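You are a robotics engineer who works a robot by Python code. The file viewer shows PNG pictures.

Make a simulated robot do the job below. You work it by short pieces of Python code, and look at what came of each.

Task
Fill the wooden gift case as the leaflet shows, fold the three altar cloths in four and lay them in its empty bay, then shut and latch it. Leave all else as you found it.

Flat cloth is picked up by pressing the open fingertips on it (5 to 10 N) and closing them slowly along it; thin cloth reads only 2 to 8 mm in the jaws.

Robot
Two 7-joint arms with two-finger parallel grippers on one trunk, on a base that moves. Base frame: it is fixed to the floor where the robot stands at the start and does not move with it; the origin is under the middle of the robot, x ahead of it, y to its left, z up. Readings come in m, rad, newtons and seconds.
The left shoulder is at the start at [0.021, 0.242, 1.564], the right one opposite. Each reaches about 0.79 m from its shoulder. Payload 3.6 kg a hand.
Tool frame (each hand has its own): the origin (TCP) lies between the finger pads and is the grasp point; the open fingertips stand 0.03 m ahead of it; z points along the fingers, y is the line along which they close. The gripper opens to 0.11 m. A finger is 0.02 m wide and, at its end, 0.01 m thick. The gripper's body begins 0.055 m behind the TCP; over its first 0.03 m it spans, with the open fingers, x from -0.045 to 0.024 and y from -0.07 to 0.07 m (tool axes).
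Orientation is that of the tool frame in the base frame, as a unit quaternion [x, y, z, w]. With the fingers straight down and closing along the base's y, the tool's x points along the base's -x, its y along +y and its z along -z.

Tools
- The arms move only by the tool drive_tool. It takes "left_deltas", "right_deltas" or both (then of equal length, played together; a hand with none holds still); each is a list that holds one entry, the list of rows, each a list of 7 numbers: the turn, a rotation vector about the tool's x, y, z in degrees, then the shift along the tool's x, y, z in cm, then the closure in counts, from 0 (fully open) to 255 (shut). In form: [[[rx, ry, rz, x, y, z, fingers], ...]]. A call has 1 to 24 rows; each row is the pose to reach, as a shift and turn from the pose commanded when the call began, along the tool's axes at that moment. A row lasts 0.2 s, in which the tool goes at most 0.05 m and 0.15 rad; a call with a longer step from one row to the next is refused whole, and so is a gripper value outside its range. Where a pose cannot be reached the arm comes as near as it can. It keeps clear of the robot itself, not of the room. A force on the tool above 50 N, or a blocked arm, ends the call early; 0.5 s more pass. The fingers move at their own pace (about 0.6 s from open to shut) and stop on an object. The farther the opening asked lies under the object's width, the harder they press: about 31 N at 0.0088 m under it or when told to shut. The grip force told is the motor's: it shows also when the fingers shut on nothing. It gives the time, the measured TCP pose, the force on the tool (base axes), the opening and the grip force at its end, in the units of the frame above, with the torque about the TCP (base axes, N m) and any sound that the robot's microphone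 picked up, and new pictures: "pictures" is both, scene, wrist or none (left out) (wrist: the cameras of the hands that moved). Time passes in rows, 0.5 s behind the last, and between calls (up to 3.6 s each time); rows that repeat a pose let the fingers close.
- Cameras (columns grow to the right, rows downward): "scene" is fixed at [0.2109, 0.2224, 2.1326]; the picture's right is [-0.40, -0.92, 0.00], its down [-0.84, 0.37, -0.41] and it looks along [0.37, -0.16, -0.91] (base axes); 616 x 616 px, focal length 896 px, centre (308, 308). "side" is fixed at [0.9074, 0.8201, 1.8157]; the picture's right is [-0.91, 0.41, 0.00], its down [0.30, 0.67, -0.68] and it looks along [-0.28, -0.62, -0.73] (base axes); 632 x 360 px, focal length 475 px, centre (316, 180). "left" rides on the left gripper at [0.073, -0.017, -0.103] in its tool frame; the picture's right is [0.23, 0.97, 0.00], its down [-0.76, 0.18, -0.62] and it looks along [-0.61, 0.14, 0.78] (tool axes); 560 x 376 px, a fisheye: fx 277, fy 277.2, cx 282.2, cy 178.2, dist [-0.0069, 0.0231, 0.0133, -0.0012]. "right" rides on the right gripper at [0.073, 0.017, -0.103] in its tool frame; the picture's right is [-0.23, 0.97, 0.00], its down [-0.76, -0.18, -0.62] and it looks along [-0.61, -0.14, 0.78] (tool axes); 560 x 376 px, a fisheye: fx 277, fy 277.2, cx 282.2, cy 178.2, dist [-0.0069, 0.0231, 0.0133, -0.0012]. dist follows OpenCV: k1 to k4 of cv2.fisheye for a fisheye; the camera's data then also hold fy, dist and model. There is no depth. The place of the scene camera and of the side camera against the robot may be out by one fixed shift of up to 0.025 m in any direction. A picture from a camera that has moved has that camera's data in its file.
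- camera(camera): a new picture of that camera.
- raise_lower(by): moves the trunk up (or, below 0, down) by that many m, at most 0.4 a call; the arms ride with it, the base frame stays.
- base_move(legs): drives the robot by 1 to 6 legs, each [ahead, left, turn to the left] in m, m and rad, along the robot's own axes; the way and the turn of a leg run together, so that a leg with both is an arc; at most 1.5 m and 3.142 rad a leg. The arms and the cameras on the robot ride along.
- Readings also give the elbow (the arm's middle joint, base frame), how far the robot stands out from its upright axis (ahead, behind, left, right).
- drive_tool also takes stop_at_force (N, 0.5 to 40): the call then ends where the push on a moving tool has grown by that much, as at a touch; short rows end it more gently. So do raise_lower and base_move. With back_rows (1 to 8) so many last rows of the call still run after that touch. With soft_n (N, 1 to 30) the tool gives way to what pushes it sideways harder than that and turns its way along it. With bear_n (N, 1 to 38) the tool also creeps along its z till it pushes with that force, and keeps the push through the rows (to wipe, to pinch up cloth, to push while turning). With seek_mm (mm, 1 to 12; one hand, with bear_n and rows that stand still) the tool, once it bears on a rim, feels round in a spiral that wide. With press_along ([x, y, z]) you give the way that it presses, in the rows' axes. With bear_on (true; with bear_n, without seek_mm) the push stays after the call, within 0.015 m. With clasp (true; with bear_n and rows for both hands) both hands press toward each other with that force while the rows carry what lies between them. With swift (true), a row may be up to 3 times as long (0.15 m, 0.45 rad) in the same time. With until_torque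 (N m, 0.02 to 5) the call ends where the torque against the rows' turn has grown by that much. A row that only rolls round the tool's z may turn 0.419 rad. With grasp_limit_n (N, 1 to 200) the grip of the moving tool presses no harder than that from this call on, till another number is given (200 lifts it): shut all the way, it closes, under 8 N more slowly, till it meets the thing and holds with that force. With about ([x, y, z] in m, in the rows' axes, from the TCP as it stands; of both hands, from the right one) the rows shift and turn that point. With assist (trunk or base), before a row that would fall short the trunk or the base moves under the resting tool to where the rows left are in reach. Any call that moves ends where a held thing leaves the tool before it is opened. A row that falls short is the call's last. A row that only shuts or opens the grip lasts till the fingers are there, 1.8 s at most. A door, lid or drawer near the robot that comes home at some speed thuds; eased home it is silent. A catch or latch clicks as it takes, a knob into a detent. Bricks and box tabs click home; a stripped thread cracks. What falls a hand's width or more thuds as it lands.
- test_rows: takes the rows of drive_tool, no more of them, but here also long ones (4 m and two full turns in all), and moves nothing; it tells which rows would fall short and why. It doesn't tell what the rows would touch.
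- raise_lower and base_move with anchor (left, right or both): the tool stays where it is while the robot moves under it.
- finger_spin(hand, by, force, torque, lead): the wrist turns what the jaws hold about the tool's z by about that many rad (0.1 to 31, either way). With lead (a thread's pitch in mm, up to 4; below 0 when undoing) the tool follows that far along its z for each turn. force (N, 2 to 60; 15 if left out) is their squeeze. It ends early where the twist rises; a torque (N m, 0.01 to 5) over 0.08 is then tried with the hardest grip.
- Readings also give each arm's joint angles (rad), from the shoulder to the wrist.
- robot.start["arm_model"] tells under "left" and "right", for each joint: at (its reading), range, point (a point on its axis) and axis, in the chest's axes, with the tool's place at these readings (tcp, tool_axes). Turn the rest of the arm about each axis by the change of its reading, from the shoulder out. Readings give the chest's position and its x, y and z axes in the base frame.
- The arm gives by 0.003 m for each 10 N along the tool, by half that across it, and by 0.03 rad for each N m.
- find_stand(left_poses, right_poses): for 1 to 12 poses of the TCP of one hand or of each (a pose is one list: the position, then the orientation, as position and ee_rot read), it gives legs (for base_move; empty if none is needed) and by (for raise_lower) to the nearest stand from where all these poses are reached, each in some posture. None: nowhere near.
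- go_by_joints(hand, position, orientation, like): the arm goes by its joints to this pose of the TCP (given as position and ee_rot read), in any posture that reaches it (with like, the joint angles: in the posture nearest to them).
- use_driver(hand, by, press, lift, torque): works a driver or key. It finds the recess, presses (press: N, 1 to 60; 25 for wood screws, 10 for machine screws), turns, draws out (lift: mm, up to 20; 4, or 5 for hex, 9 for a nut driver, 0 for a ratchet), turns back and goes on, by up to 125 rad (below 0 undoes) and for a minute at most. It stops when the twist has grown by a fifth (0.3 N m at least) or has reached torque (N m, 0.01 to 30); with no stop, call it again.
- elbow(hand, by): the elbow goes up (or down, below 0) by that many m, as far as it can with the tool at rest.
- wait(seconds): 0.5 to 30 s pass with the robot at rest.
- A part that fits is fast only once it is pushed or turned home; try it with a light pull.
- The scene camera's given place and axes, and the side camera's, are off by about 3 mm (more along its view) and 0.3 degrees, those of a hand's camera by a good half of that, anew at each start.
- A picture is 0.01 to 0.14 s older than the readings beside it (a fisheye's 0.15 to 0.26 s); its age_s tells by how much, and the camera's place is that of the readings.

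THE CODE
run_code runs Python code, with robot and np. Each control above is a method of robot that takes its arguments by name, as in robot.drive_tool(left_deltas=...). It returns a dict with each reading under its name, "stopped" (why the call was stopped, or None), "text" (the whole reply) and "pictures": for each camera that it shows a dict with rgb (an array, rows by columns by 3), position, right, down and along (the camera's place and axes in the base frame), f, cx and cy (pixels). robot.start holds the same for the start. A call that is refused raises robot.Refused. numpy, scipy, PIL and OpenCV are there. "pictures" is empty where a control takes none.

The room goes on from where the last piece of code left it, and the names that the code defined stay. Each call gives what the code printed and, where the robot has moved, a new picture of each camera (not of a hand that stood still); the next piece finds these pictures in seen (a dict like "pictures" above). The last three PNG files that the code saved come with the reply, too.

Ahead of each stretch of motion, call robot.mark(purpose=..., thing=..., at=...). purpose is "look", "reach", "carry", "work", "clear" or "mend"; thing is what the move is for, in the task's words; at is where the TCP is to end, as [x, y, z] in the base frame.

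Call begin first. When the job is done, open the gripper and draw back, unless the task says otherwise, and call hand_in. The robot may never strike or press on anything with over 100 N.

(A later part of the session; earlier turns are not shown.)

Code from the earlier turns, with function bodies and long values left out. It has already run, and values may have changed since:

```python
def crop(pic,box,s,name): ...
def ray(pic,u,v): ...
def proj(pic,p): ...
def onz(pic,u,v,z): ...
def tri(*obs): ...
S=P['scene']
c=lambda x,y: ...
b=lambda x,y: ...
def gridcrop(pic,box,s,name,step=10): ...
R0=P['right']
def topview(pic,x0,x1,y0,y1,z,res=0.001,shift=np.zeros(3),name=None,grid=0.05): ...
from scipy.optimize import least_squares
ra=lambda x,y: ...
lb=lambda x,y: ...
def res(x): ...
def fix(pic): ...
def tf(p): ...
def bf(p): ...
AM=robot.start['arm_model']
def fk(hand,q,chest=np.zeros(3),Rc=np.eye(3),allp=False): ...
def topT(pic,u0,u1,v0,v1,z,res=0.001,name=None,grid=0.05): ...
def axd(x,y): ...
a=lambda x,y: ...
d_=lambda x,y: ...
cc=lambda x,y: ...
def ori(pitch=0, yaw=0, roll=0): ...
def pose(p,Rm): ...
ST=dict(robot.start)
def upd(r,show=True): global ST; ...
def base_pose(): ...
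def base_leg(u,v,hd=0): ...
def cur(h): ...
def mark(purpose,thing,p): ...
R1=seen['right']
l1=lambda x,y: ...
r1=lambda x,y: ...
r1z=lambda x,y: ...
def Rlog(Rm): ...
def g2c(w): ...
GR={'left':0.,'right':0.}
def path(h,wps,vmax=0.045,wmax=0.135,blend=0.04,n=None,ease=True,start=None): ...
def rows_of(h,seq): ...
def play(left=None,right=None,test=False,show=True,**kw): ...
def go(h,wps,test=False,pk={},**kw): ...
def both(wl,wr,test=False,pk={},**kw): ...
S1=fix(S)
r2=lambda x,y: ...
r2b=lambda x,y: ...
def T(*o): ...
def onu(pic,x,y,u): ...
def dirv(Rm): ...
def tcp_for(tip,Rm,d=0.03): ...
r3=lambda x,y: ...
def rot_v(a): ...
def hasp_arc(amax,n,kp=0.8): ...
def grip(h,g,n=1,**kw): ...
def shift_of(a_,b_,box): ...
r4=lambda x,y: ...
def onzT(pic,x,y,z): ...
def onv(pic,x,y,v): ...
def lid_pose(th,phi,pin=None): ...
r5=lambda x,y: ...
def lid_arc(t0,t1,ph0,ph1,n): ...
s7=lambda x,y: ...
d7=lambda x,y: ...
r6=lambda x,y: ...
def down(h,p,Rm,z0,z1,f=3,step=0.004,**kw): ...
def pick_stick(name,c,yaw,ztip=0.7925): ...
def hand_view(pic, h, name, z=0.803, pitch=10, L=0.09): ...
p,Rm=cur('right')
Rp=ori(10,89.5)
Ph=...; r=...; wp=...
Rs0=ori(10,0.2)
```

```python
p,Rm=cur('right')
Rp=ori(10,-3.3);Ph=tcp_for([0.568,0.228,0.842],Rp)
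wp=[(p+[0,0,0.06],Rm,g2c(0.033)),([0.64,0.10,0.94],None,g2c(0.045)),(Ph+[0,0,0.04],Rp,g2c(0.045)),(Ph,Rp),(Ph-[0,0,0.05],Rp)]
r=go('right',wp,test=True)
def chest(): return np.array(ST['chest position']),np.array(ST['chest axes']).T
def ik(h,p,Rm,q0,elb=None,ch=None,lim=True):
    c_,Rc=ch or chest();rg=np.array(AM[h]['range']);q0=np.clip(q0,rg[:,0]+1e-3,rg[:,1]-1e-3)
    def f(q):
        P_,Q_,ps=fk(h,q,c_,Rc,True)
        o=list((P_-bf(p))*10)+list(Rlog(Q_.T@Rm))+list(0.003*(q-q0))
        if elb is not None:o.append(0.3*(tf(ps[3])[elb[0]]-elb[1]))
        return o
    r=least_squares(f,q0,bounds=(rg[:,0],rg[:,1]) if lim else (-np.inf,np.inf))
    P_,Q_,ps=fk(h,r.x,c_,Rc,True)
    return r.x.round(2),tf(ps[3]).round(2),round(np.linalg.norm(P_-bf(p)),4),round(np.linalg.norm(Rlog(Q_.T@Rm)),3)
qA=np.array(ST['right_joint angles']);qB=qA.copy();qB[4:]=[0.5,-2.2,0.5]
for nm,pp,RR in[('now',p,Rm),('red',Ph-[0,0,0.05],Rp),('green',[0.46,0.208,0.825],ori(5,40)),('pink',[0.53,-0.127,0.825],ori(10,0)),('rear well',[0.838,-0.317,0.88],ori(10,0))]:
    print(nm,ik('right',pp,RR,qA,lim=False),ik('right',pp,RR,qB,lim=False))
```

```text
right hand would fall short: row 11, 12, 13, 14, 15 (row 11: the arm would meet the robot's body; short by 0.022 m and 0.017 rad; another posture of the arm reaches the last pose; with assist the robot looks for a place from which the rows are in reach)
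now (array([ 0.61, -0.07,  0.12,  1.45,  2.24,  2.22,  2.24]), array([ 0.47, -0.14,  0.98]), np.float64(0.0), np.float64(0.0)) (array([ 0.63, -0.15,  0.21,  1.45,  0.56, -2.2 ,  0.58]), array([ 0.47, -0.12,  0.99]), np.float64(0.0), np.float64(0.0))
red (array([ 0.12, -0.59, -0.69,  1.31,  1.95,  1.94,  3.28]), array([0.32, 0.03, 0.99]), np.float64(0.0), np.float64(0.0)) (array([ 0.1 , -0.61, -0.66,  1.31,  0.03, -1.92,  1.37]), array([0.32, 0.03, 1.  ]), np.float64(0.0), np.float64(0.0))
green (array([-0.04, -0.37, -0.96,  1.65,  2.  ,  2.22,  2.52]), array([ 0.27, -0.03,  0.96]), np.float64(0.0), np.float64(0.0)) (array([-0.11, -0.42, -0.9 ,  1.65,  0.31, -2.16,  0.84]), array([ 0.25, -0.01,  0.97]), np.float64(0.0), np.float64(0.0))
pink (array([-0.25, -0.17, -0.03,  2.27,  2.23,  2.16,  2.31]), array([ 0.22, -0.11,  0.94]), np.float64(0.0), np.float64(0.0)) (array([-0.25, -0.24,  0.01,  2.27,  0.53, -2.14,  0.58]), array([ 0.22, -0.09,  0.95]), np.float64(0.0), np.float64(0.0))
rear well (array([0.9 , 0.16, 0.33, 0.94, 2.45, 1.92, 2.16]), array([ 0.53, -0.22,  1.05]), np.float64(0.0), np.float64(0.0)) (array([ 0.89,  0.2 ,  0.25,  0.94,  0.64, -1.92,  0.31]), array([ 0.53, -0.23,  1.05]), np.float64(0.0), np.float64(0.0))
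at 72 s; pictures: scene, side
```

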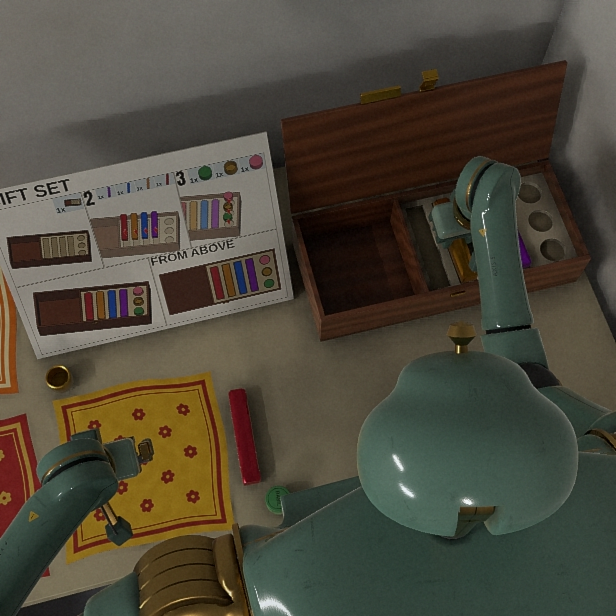

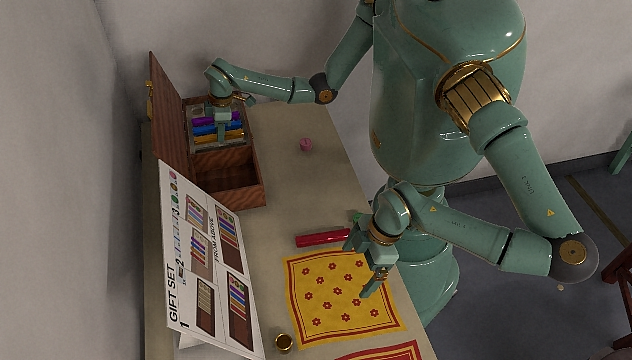

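```python
def test_seq(h,poses,du=0,dv=0,dz=0,other=None):
    off=np.array([du,dv,dz]);sq=[(np.array(p,float)-off,Rm,GR[h]) for p,Rm in poses]
    r=robot.test_rows(**{h+'_deltas':[rows_of(h,sq)]});return r['text']
def at(tip,pitch,yaw,dz=0,roll=0):
    Rm=ori(pitch,yaw,roll);return tcp_for(np.array(tip)+[0,0,dz],Rm),Rm
for dv in(0.2,0.24,0.28):
    o=np.array([0,dv,0])
    st=[(np.array([0.78,-0.17,0.94])+o,Rs0)]
    red=[at([0.568,0.228,0.792],10,-3,.09),at([0.568,0.228,0.792],10,-3),at([0.568,0.228,0.792],10,-3,.115),at([0.787,-0.123,0.846],10,0,.06),at([0.787,-0.123,0.846],10,0)]
    print(dv,'red',test_seq('right',st+red,dv=dv))
    for pt,yw in((15,70),(20,80),(5,30)):
        g=[at([0.46,0.208,0.792],pt,yw,.07),at([0.46,0.208,0.792],pt,yw),at([0.46,0.208,0.792],pt,yw,.07),at([0.732,-0.317,0.846],pt,-35,.05),at([0.732,-0.317,0.846],pt,-35)]
        print('  green',pt,yw,test_seq('right',st+g,dv=dv))
    for pt in(20,28):
        g=[at([0.731,0.495,0.792],pt,43,.1),at([0.731,0.495,0.792],pt,43),at([0.731,0.495,0.792],pt,43,.1),at([0.62,0.1,0.92],pt,0),at([0.787,-0.317,0.846],pt,-38,.05),at([0.787,-0.317,0.846],pt,-38)]
        print('  brass',pt,test_seq('right',st+g,dv=dv))
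```

```text
0.2 red right hand would fall short: row 2, 4, 5 (row 2: joint 6, 7 at its end (1 is at the shoulder); short by 0.013 m and 0.0 rad; another posture of the arm reaches the last pose; with assist the robot looks for a place from which the rows are in reach)
  green 15 70 every row is in reach
  green 20 80 every row is in reach
  green 5 30 right hand would fall short: row 2, 3, 4 (row 2: the arm would meet the robot's body; short by 0.016 m and 0.017 rad; another posture of the arm reaches the last pose; with assist the robot looks for a place from which the rows are in reach)
  brass 20 right hand would fall short: row 2, 3, 4 (row 2: the arm would meet the robot's body; short by 0.092 m and 0.14 rad; another posture of the arm reaches the last pose; with assist the robot looks for a place from which the rows are in reach)
  brass 28 right hand would fall short: row 2, 3, 4 (row 2: the arm would meet the robot's body; short by 0.057 m and 0.105 rad; another posture of the arm reaches the last pose; with assist the robot looks for a place from which the rows are in reach)
0.24 red right hand would fall short: row 4 (row 4: joint 6, 7 at its end (1 is at the shoulder); short by 0.024 m and 0.0 rad; another posture of the arm reaches the last pose; with assist the robot looks for a place from which the rows are in reach)
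  green 15 70 right hand would fall short: row 2, 4, 5 (row 2: joint 4 at its end (1 is at the shoulder); short by 0.025 m and 0.087 rad; another posture of the arm reaches the last pose; with assist the robot looks for a place from which the rows are in reach)
  green 20 80 right hand would fall short: row 2, 4, 5 (row 2: joint 4 at its end (1 is at the shoulder); short by 0.018 m and 0.07 rad; another posture of the arm reaches the last pose; with assist the robot looks for a place from which the rows are in reach)
  green 5 30 every row is in reach
  brass 20 right hand would fall short: row 2, 3, 4 (row 2: the arm would meet the robot's body; short by 0.057 m and 0.105 rad; another posture of the arm reaches the last pose; with assist the robot looks for a place from which the rows are in reach)
  brass 28 right hand would fall short: row 2, 3, 4 (row 2: the arm would meet the robot's body; short by 0.022 m and 0.035 rad; another posture of the arm reaches the last pose; with assist the robot looks for a place from which the rows are in reach)
0.28 red right hand would fall short: row 4 (row 4: joint 6, 7 at its end (1 is at the shoulder); short by 0.007 m and 0.0 rad; another posture of the arm reaches the last pose; with assist the robot looks for a place from which the rows are in reach)
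  green 15 70 right hand would fall short: row 2, 4, 5 (row 2: joint 4 at its end (1 is at the shoulder); short by 0.039 m and 0.14 rad; another posture of the arm reaches the last pose; with assist the robot looks for a place from which the rows are in reach)
  green 20 80 right hand would fall short: row 2, 4, 5 (row 2: joint 4 at its end (1 is at the shoulder); short by 0.029 m and 0.122 rad; another posture of the arm reaches the last pose; with assist the robot looks for a place from which the rows are in reach)
  green 5 30 right hand would fall short: row 2, 4, 5, 6 (row 2: joint 4 at its end (1 is at the shoulder); short by 0.025 m and 0.035 rad; the last pose is in reach with the trunk moved by -0.05 m; with assist the robot looks for a place from which the rows are in reach)
  brass 20 right hand would fall short: row 2, 3, 7 (row 2: the arm would meet the robot's body; short by 0.024 m and 0.052 rad; the last pose is in reach with the trunk moved by -0.15 m; with assist the robot looks for a place from which the rows are in reach)
  brass 28 right hand would fall short: row 3 (row 3: the arm would meet the robot's body; short by 0.034 m and 0.0 rad; another posture of the arm reaches the last pose; with assist the robot looks for a place from which the rows are in reach)
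at 72 s; pictures: scene, side
```

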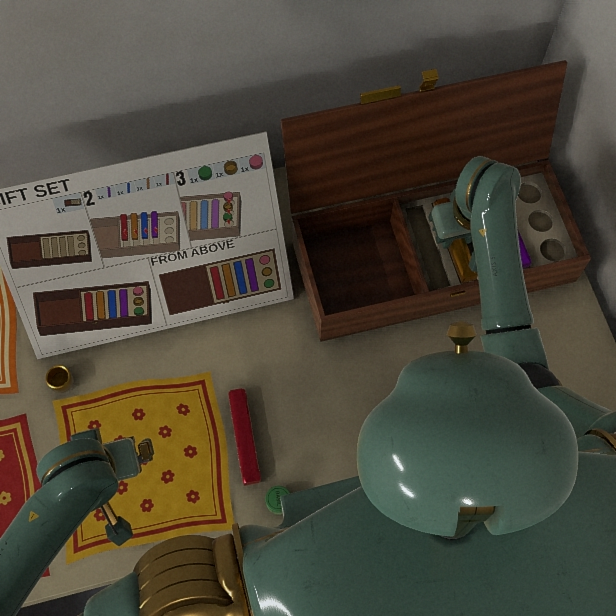

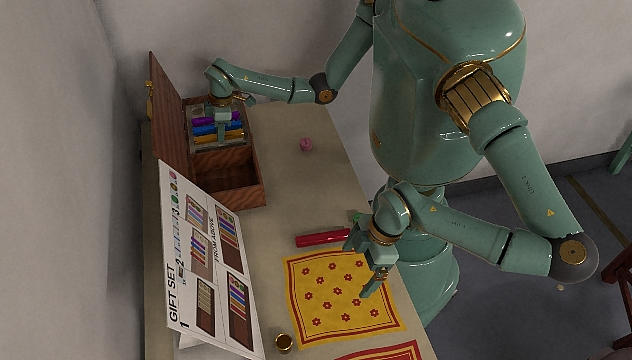

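```python
p,Rm=cur('right')
Rp=ori(10,-3.3);Ph=tcp_for([0.568,0.228-0.24,0.85],Rp)
wp=[(p+[0,0,0.06],Rm,g2c(0.033)),([0.63,-0.05,0.93],None,g2c(0.042)),(Ph,Rp,g2c(0.042))]
r=go('right',wp,test=True)
if 'every row' in r['text']:
    mark('clear','orange stick',p+[0,0,0.055])
    grip('right',g2c(0.033))
    mark('reach','red stick',Ph+[0,0.24,0])
    go('right',wp,pk=dict(blend=0.03),show=False)
    u,v,hd=base_pose()
    upd(robot.base_move(legs=[base_leg(0.235,v+0.24)]));print(base_pose())
    R14=robot.camera(camera='right')['pictures']['right']
    topT(R14,0.42,0.70,0.12,0.34,0.803,0.00025,'a.png',0.02)
```

```text
every row is in reach
t 72.8 stopped: None
  > right joints allow a turn about the tool's z of: [0.873, -5.76]
  left P [0.5439 0.4304 0.9421] dir [ 0.36  0.   -0.93] F [ 0.1  0.  -0.1] w 0.11 gf 0.0 elb [0.25 0.62 1.14] q [-0.52  1.21  0.2   2.51  1.22 -1.54  1.28]
  right P [ 0.7826 -0.17    0.8759] dir [ 0.17 -0.   -0.99] F [-0.4  0.  -0.5] w 0.0332 gf 0.1 elb [ 0.47 -0.14  0.98] q [ 0.61 -0.07  0.12  1.45  2.24  2.22  2.24]
t 77.5 stopped: None
  left P [0.5434 0.6607 0.9419] dir [ 0.36 -0.   -0.93] F [-0.   0.2 -0.2] w 0.11 gf 0.0 elb [0.26 0.85 1.14] q [-0.52  1.21  0.2   2.51  1.22 -1.54  1.28]
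  right P [0.5578 0.2176 0.8793] dir [ 0.18 -0.01 -0.98] F [ 0.1  0.  -0.7] w 0.04 gf 0.0 elb [0.35 0.03 0.94] q [ 0.21  0.18 -0.7   2.19  2.06  2.74  2.78]
(np.float64(0.23718559552500473), np.float64(0.3145106091619945), np.float64(0.016196380341417224))
at 78 s; pictures: scene, right, left, side, a.png
```

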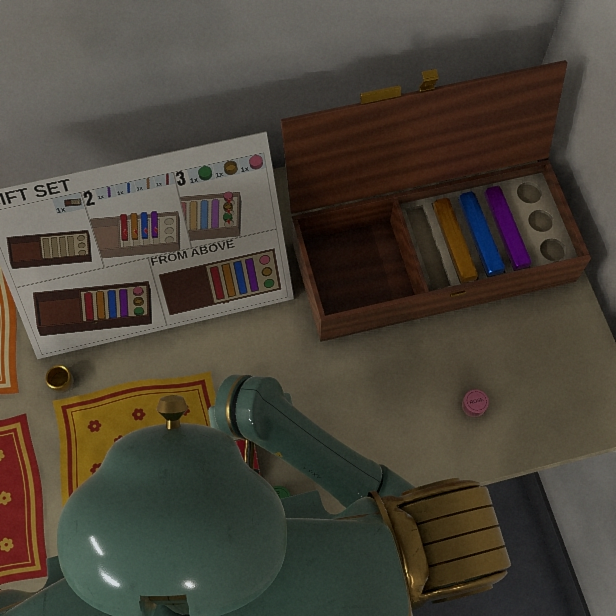

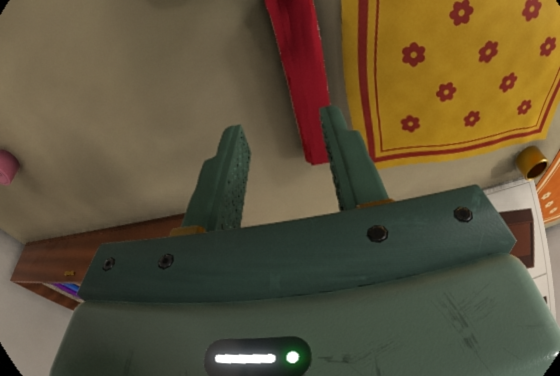

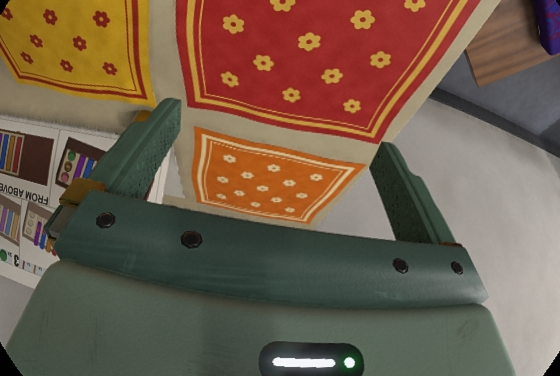

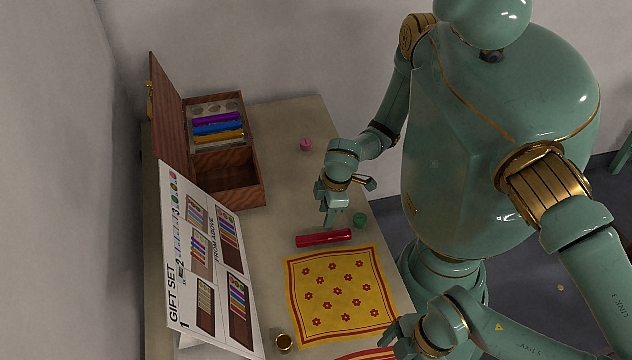

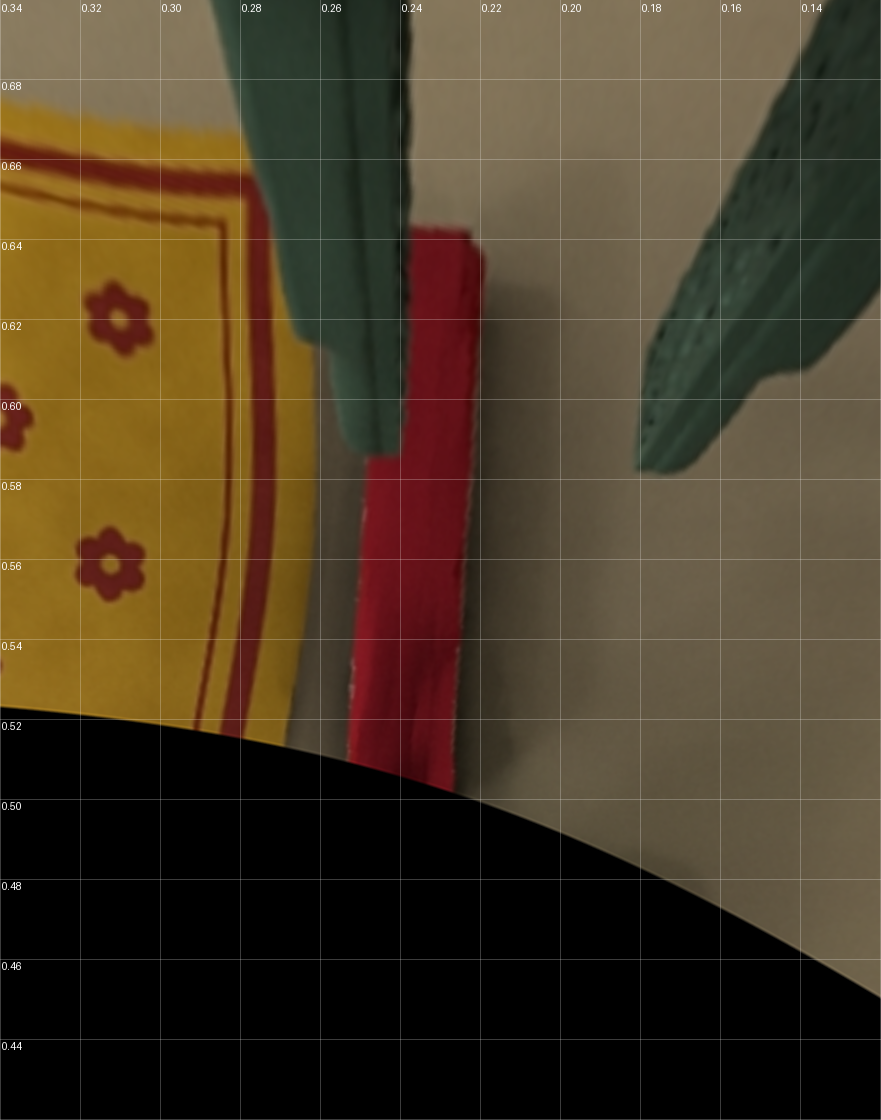

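```python
L14=seen['left']
if pick_stick('red stick',(0.5705,0.2362),-3.4):
    G=cur('right')
    Rs0=ori(10,0.2)
    Ph=np.array([0.782,-0.124,0.905])
    wp=[(G[0]+[0.005,-0.005,0.065],G[1]),([0.60,0.10,0.94],ori(13,0)),([0.775,-0.11,0.94],Rs0),(Ph,Rs0)]
    r=go('right',wp,test=True)
    if 'every row' in r['text']:
        mark('carry','red stick',[0.782,-0.124,0.876])
        go('right',wp,pk=dict(vmax=0.04,blend=0.03))
        R13=robot.camera(camera='right')['pictures']['right']
        topT(R13,0.68,0.90,-0.34,-0.04,0.843,0.00025,'a.png',0.02)
        hand_view(R13,'right','b.png',z=cur('right')[0][2]-(G[0][2]-0.803))
```

```text
t 79.7 stopped: None
  > right joints allow a turn about the tool's z of: [0.0, -6.283]
  left P [0.5438 0.6603 0.9422] dir [ 0.36 -0.   -0.93] F [0.4 0.3 0. ] w 0.11 gf 0.0 elb [0.26 0.85 1.14] q [-0.52  1.21  0.2   2.51  1.22 -1.54  1.28]
  right P [0.5656 0.2358 0.8218] dir [ 0.17 -0.   -0.99] F [ 0.2  0.5 -0.6] w 0.0272 gf 17.5 elb [0.29 0.1  0.93] q [ 0.02 -0.05 -0.54  2.    2.14  2.26  2.85]
every row is in reach
t 84.0 stopped: None
  > right joints allow a turn about the tool's z of: [1.222, -5.236]
  left P [0.5439 0.6601 0.9422] dir [ 0.36 -0.   -0.93] F [0.2 0.1 0. ] w 0.11 gf 0.1 elb [0.26 0.85 1.14] q [-0.52  1.21  0.2   2.51  1.22 -1.54  1.29]
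  right P [ 0.7809 -0.1233  0.9073] dir [ 0.18 -0.   -0.98] F [-0.1  0.3 -0.8] w 0.0272 gf 17.2 elb [ 0.49 -0.02  1.02] q [0.73 0.28 0.27 1.27 2.47 2.23 2.  ]
at 84 s; pictures: scene, right, side, a.png, b.png
```

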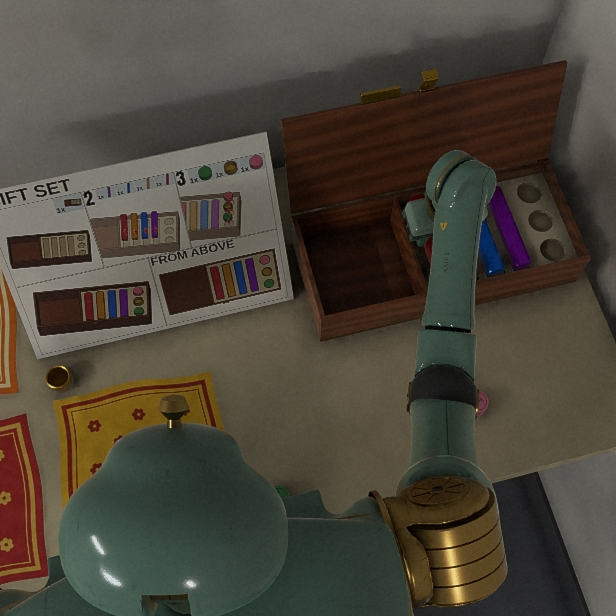

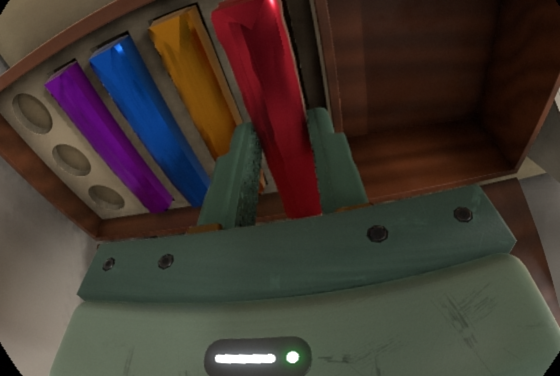

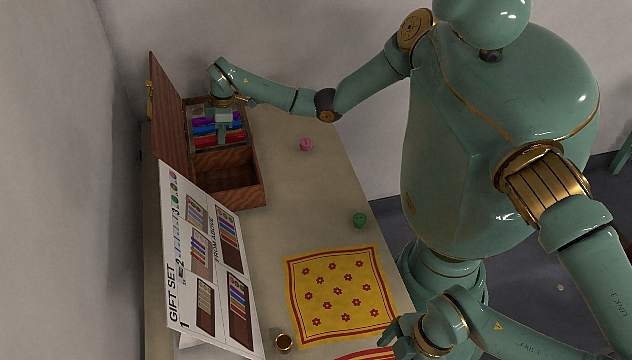

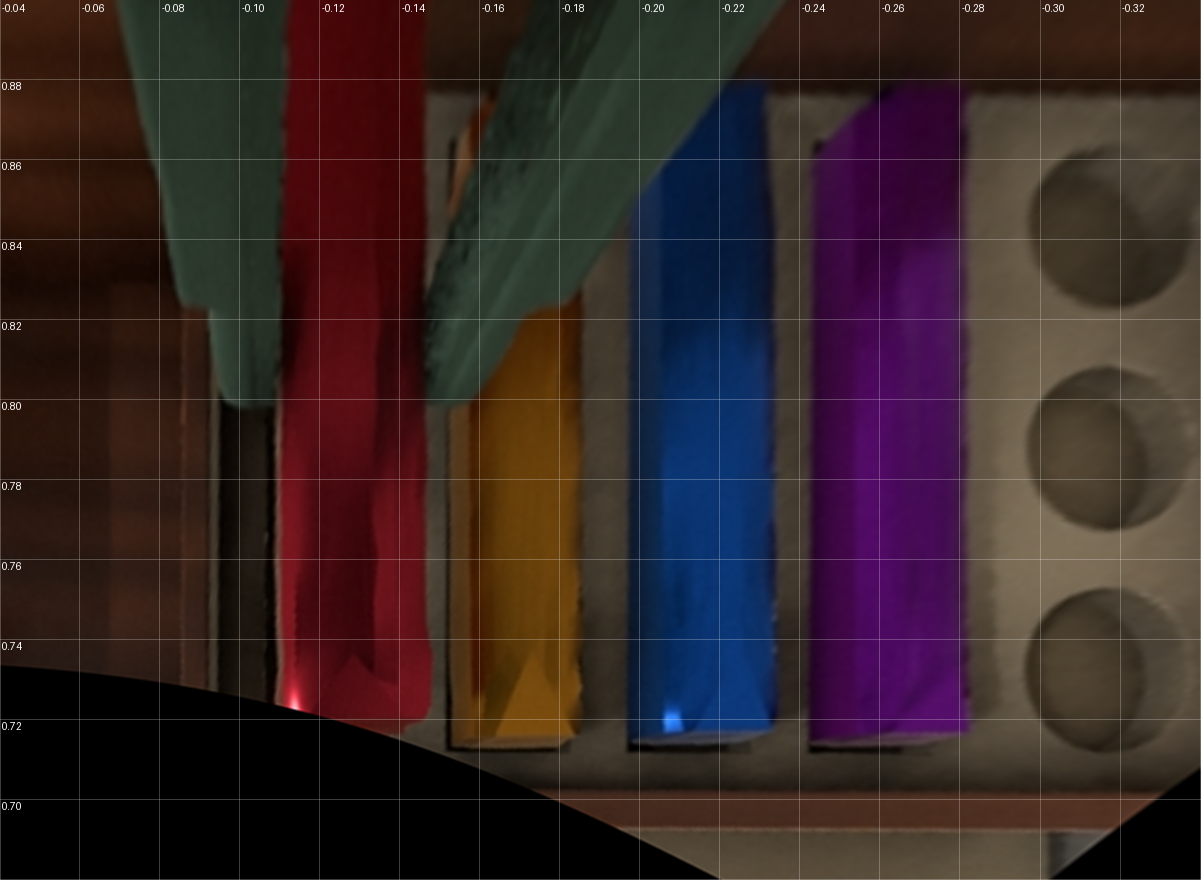

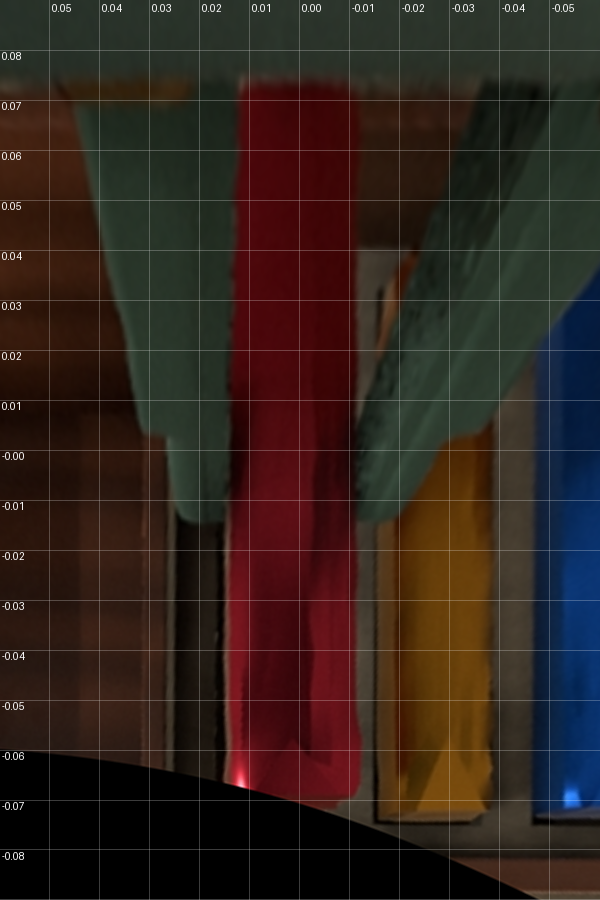

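```python
Rs0=ori(10,0.3)
down('right',[0.784,-0.1233],Rs0,0.897,0.869)
topT(robot.camera(camera='right')['pictures']['right'],0.68,0.90,-0.34,-0.04,0.843,0.00025,'a.png',0.02)
```

```text
t 86.4 stopped: stopped in row 8 (right hand): the force on the tool changed by as much as was asked; the commanded pose now lies on the row's line, as far along as the tool got
  > right joints allow a turn about the tool's z of: [1.222, -5.236]
  > stopped in row 8 (right hand): the force on the tool changed by as much as was asked; the commanded pose now lies on the row's line, as far along as the tool got
  left P [0.5438 0.6602 0.9422] dir [ 0.36 -0.   -0.93] F [ 0.1  0.1 -0.1] w 0.11 gf 0.0 elb [0.26 0.85 1.14] q [-0.52  1.21  0.2   2.51  1.22 -1.54  1.29]
  right P [ 0.783  -0.1231  0.8753] dir [ 0.18 -0.   -0.98] F [-0.2  0.2 -0.5] w 0.0272 gf 18.0 elb [ 0.49 -0.01  1.01] q [0.72 0.22 0.34 1.19 2.48 2.08 2.03]
at 86 s; pictures: scene, right, side, a.png
```

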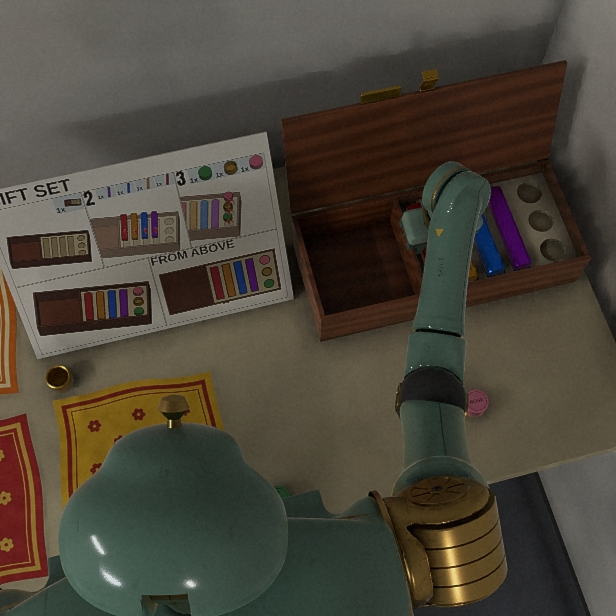

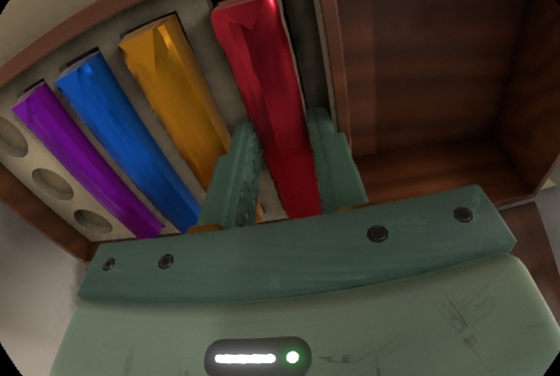

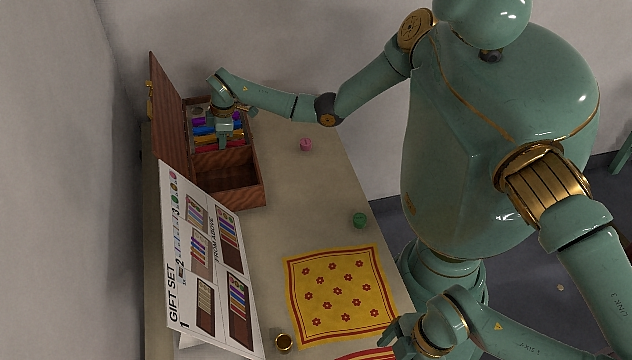

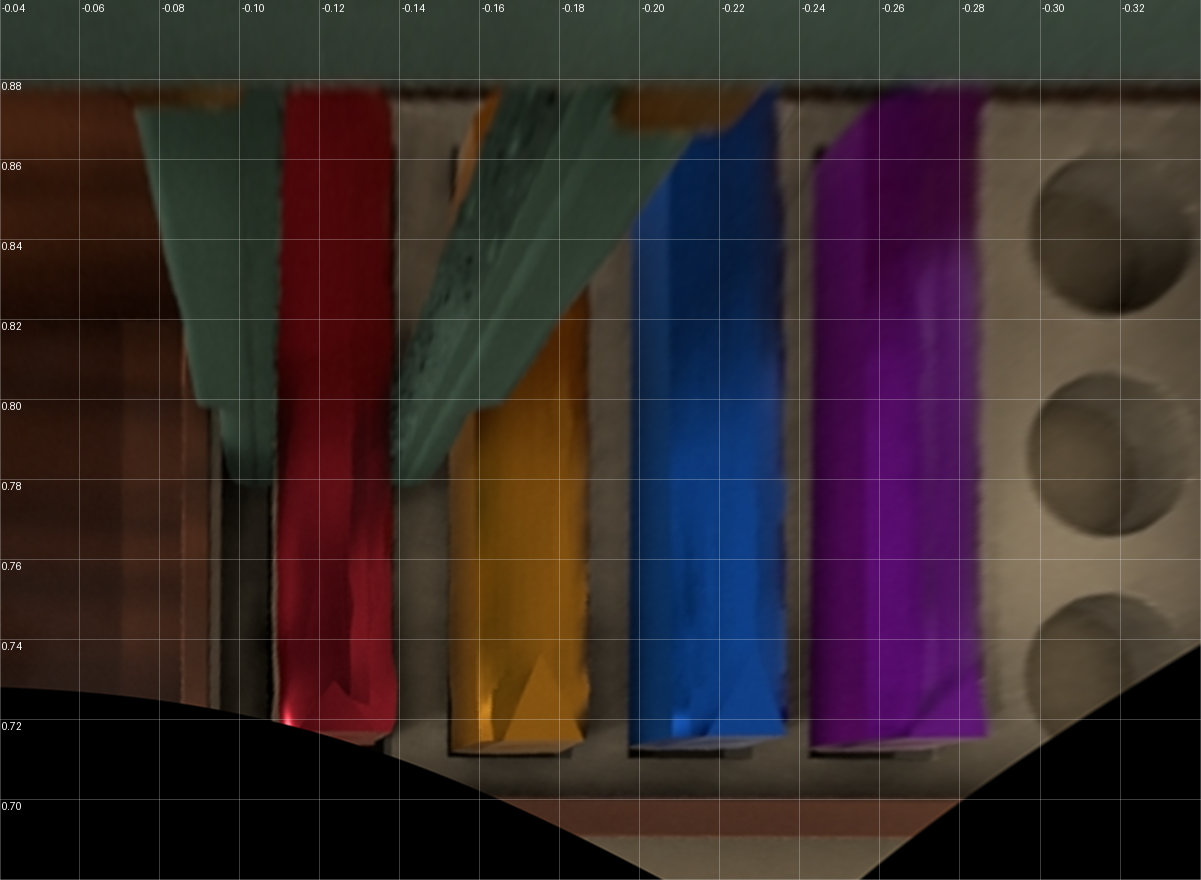

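```python
w=np.array([0.782,-0.261,0.905])-0.19*dirv(ori(10));print(w,proj(S1,bf(w+[0,0.007,0])))
print('wrist right edge',tf(onz(S1,591,157,w[2])),tf(onz(S1,591,157,w[2]+0.03)),'left',tf(onz(S1,522,170,w[2])))
# wall from the right wrist pictures: table's right edge, wall foot
print(onzT(R1,163,10,0.779),onzT(R1,228,170,0.779))
print('wall foot R0',onzT(R0,250,20,0.0),onzT(R0,258,95,0.0),onzT(R0,246,20,0.08),onzT(R0,254,95,0.08))
gridcrop(R0,(180,0,300,130),8,'a.png',10)
gridcrop(S,(490,0,616,200),5,'b.png',10)
topT(S1,0.42,0.50,0.17,0.25,0.805,0.0002,'c.png',0.01)
```

```text
[ 0.749  -0.261   1.0921] [558.0344 161.3977]
wrist right edge [ 0.7446 -0.2996  1.0921] [ 0.7281 -0.2838  1.1221] left [ 0.7481 -0.2025  1.0921]
[ 0.4131 -0.3812  0.779 ] [ 0.7042 -0.3771  0.779 ]
wall foot R0 [ 0.3572 -0.3996  0.    ] [ 0.6981 -0.4001  0.    ] [ 0.3478 -0.4052  0.08  ] [ 0.6656 -0.4074  0.08  ]
at 86 s; pictures: a.png, b.png, c.png
```

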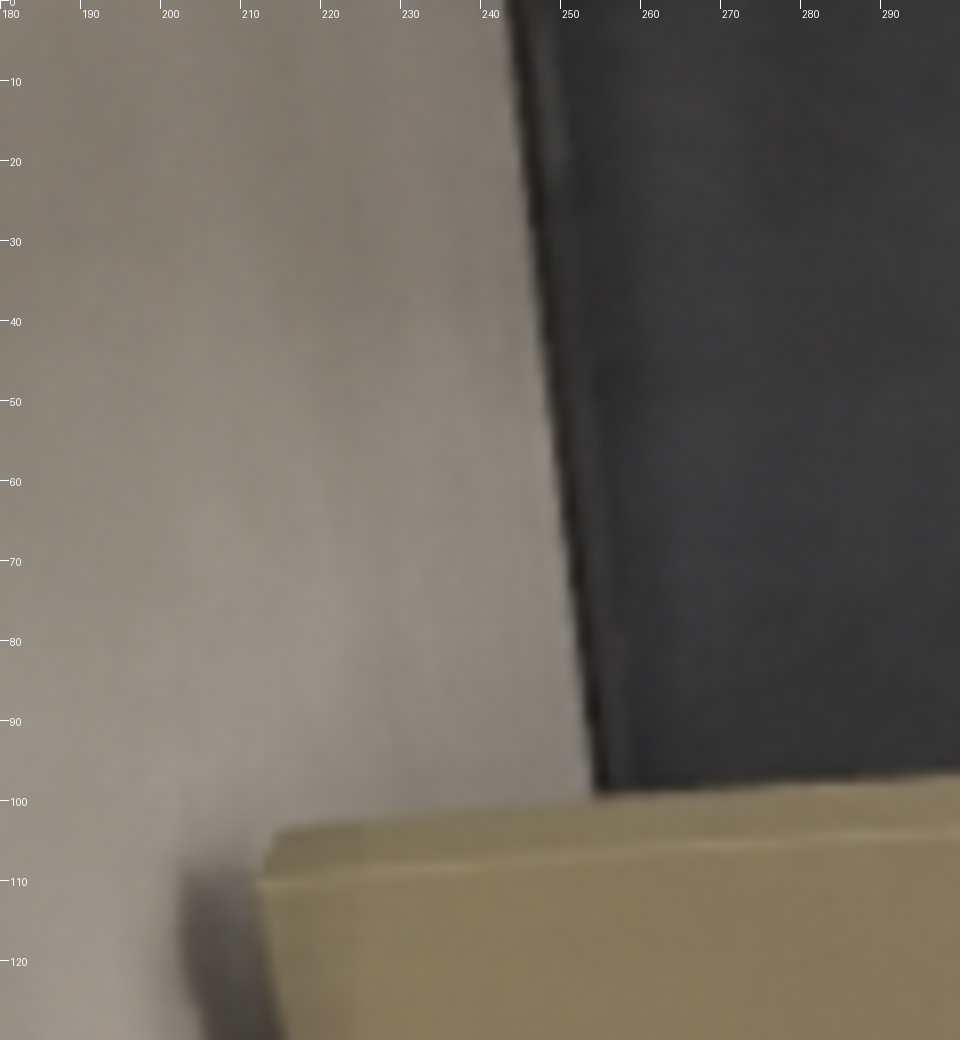

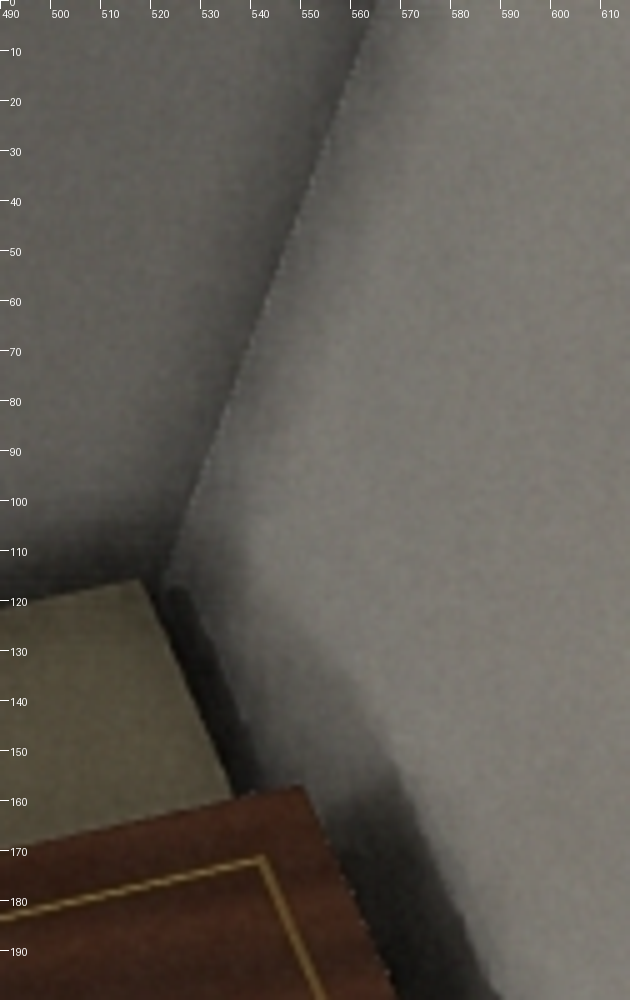

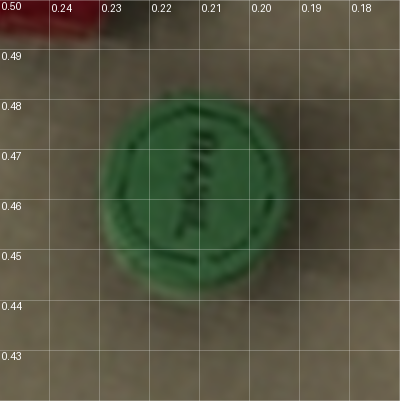

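```python
p,Rm=cur('right')
for pt,yw in((10,30),(10,45),(12,60),(14,50)):
    g=[(p+[0,0,0.06],Rm),at([0.56,0.15,0.89],pt,yw*0.7),at([0.463,0.209,0.793],pt,yw,.04),at([0.463,0.209,0.793],pt,yw),at([0.47,0.2,0.793],pt,yw,.035),at([0.56,0.05,0.89],pt,10),at([0.732,-0.317,0.846],pt,-10,.05),at([0.732,-0.317,0.846],pt,-10)]
    print('  green',pt,yw,test_seq('right',g))
```

```text
green 10 30 every row is in reach
  green 10 45 every row is in reach
  green 12 60 every row is in reach
  green 14 50 every row is in reach
at 86 s; pictures: scene, side
```

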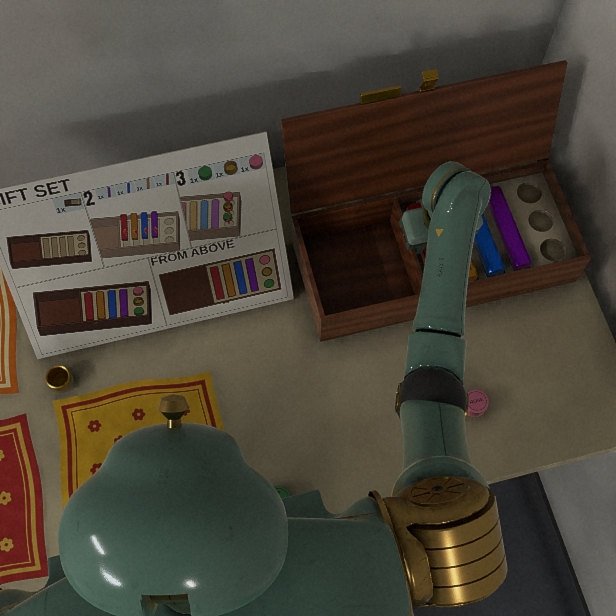

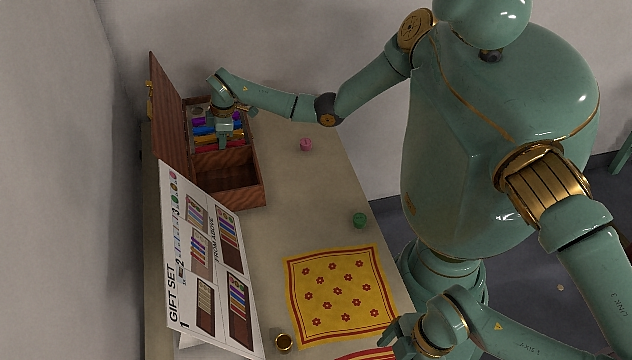

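```python
p,Rm=cur('right')
mark('clear','red stick',p+[0,0,0.055])
grip('right',g2c(0.0315))
Ph,Rp=at([0.463,0.209,0.830],12,45)
wp=[(p+[0,0,0.06],Rm,g2c(0.0315)),(*at([0.56,0.13,0.895],12,30),g2c(0.056)),(Ph+[0.005,0,0.015],Rp),(Ph,Rp)]
mark('reach','green jar',Ph)
go('right',wp,pk=dict(blend=0.03))
R15=robot.camera(camera='right')['pictures']['right']
topT(R15,0.40,0.54,0.14,0.28,0.805,0.0002,'a.png',0.01)
gridcrop(R15,(200,40,360,200),6,'b.png',10)
```

```text
t 87.0 stopped: None
  > right joints allow a turn about the tool's z of: [1.222, -5.236]
  left P [0.5439 0.6602 0.9422] dir [ 0.36 -0.   -0.93] F [0.2 0.1 0. ] w 0.11 gf 0.0 elb [0.26 0.85 1.14] q [-0.52  1.21  0.2   2.51  1.22 -1.54  1.29]
  right P [ 0.7837 -0.123   0.8758] dir [ 0.18 -0.   -0.98] F [-0.   0.3 -0.4] w 0.0312 gf 0.0 elb [ 0.49 -0.01  1.01] q [0.73 0.23 0.34 1.19 2.48 2.08 2.03]
t 90.8 stopped: None
  > right joints allow a turn about the tool's z of: [0.349, -6.109]
  left P [0.5437 0.6602 0.9423] dir [ 0.36 -0.   -0.93] F [ 0.   0.4 -0.3] w 0.11 gf 0.0 elb [0.26 0.85 1.14] q [-0.52  1.21  0.2   2.51  1.22 -1.54  1.29]
  right P [0.4583 0.2034 0.8591] dir [ 0.15  0.15 -0.98] F [-0.4  0.7 -0.3] w 0.0572 gf 0.0 elb [0.2  0.04 0.94] q [-0.28  0.17 -0.55  2.44  2.28  2.31  2.06]
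at 91 s; pictures: scene, right, side, a.png, b.png
```

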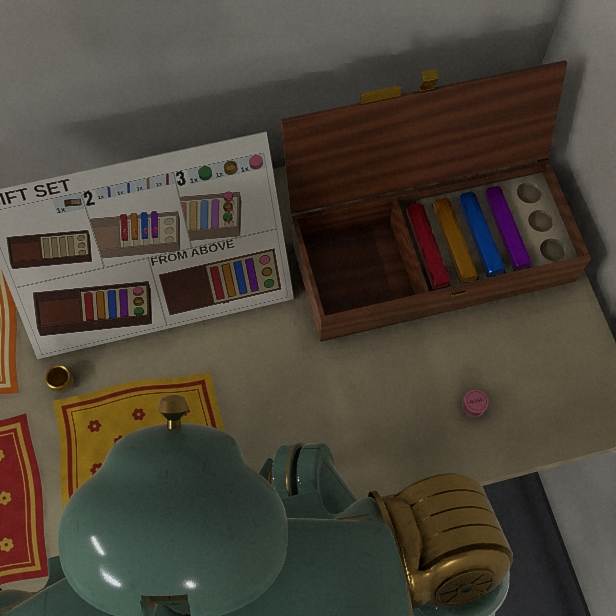

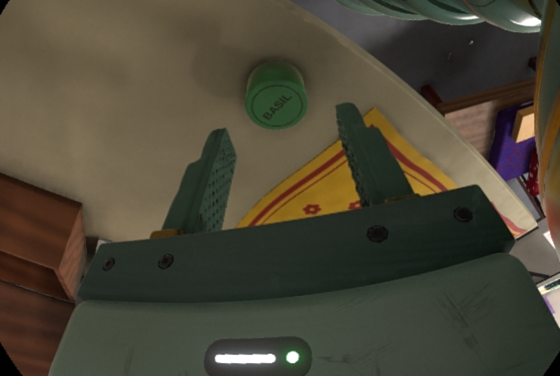

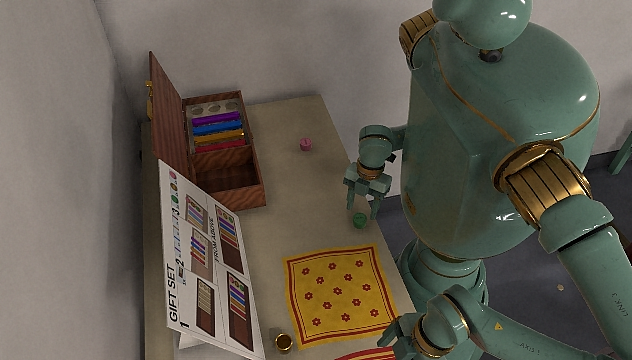

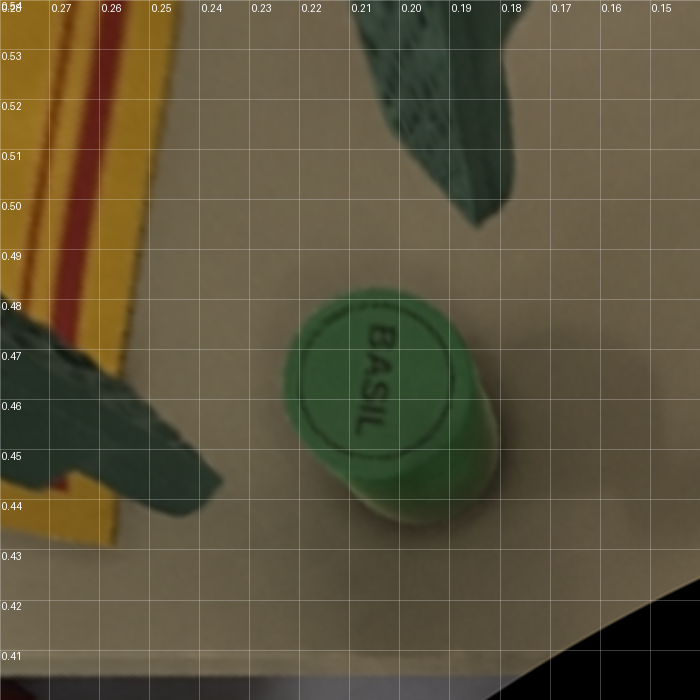

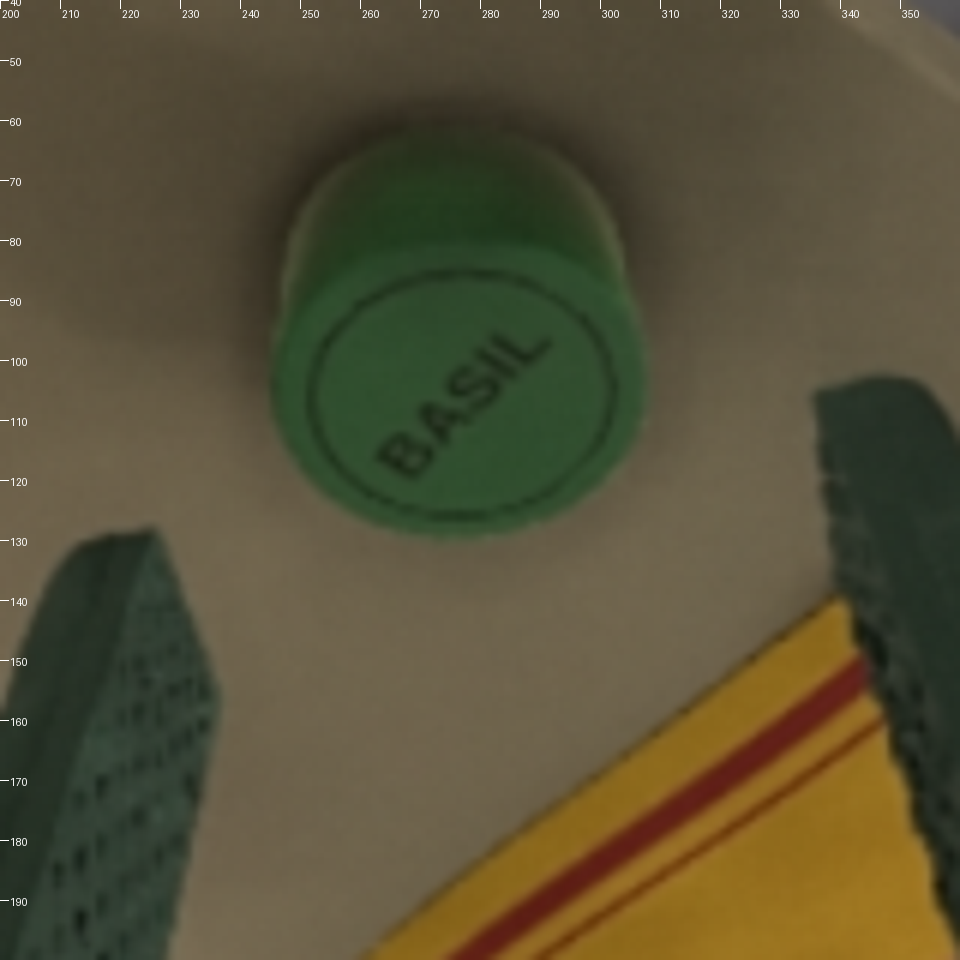

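```python
def pick_round(name,c,pitch,yaw,ztip=0.7935):
    Pg,Rg=at([c[0],c[1],ztip],pitch,yaw)
    mark('reach',name,Pg)
    go('right',[(Pg+[0,0,0.018],Rg,g2c(0.052)),(Pg,Rg,g2c(0.046))],pk=dict(vmax=0.022),show=False)
    grip('right',255,grasp_limit_n=15)
    return 0.03<ST['right_grip_width']<0.042
if pick_round('green jar',(0.4635,0.205),12,45):
    G=cur('right')
    Ph,Rw=at([0.732,-0.317,0.846+0.034],12,-8)
    wp=[(G[0]+[0.008,-0.008,0.045],G[1]),at([0.60,0.0,0.90],12,12),(Ph+[-0.01,0.015,0.03],Rw),(Ph,Rw)]
    r=go('right',wp,test=True)
    if 'every row' in r['text']:
        mark('carry','green jar',Ph-[0,0,0.034])
        go('right',wp,pk=dict(vmax=0.04,blend=0.03))
        R16=robot.camera(camera='right')['pictures']['right']
        topT(R16,0.68,0.90,-0.38,-0.20,0.843,0.0002,'a.png',0.01)
        topT(R16,0.68,0.78,-0.37,-0.27,cur('right')[0][2]-(G[0][2]-0.804),0.0002,'b.png',0.01)
```

```text
t 92.5 stopped: None
  > right joints allow a turn about the tool's z of: [0.349, -6.109]
  left P [0.5437 0.6602 0.9423] dir [ 0.36 -0.   -0.93] F [ 0.2  0.3 -0.3] w 0.11 gf 0.1 elb [0.26 0.85 1.14] q [-0.52  1.21  0.2   2.51  1.22 -1.54  1.29]
  right P [0.4588 0.2004 0.8233] dir [ 0.14  0.15 -0.98] F [-0.  -0.3  0.1] w 0.0368 gf 13.5 elb [0.18 0.05 0.95] q [-0.35  0.13 -0.48  2.34  2.41  2.07  2.13]
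every row is in reach
t 96.6 stopped: None
  > right joints allow a turn about the tool's z of: [1.396, -4.887]
  left P [0.5437 0.6601 0.9423] dir [ 0.36 -0.   -0.93] F [-0.   0.2 -0.3] w 0.11 gf 0.0 elb [0.26 0.85 1.14] q [-0.52  1.21  0.2   2.51  1.22 -1.54  1.28]
  right P [ 0.7281 -0.315   0.912 ] dir [ 0.21 -0.03 -0.98] F [-0.6  0.3 -0.7] w 0.0368 gf 13.9 elb [ 0.49 -0.1   1.07] q [0.89 0.51 0.68 0.87 2.46 1.95 1.82]
at 97 s; pictures: scene, right, side, a.png, b.png
```

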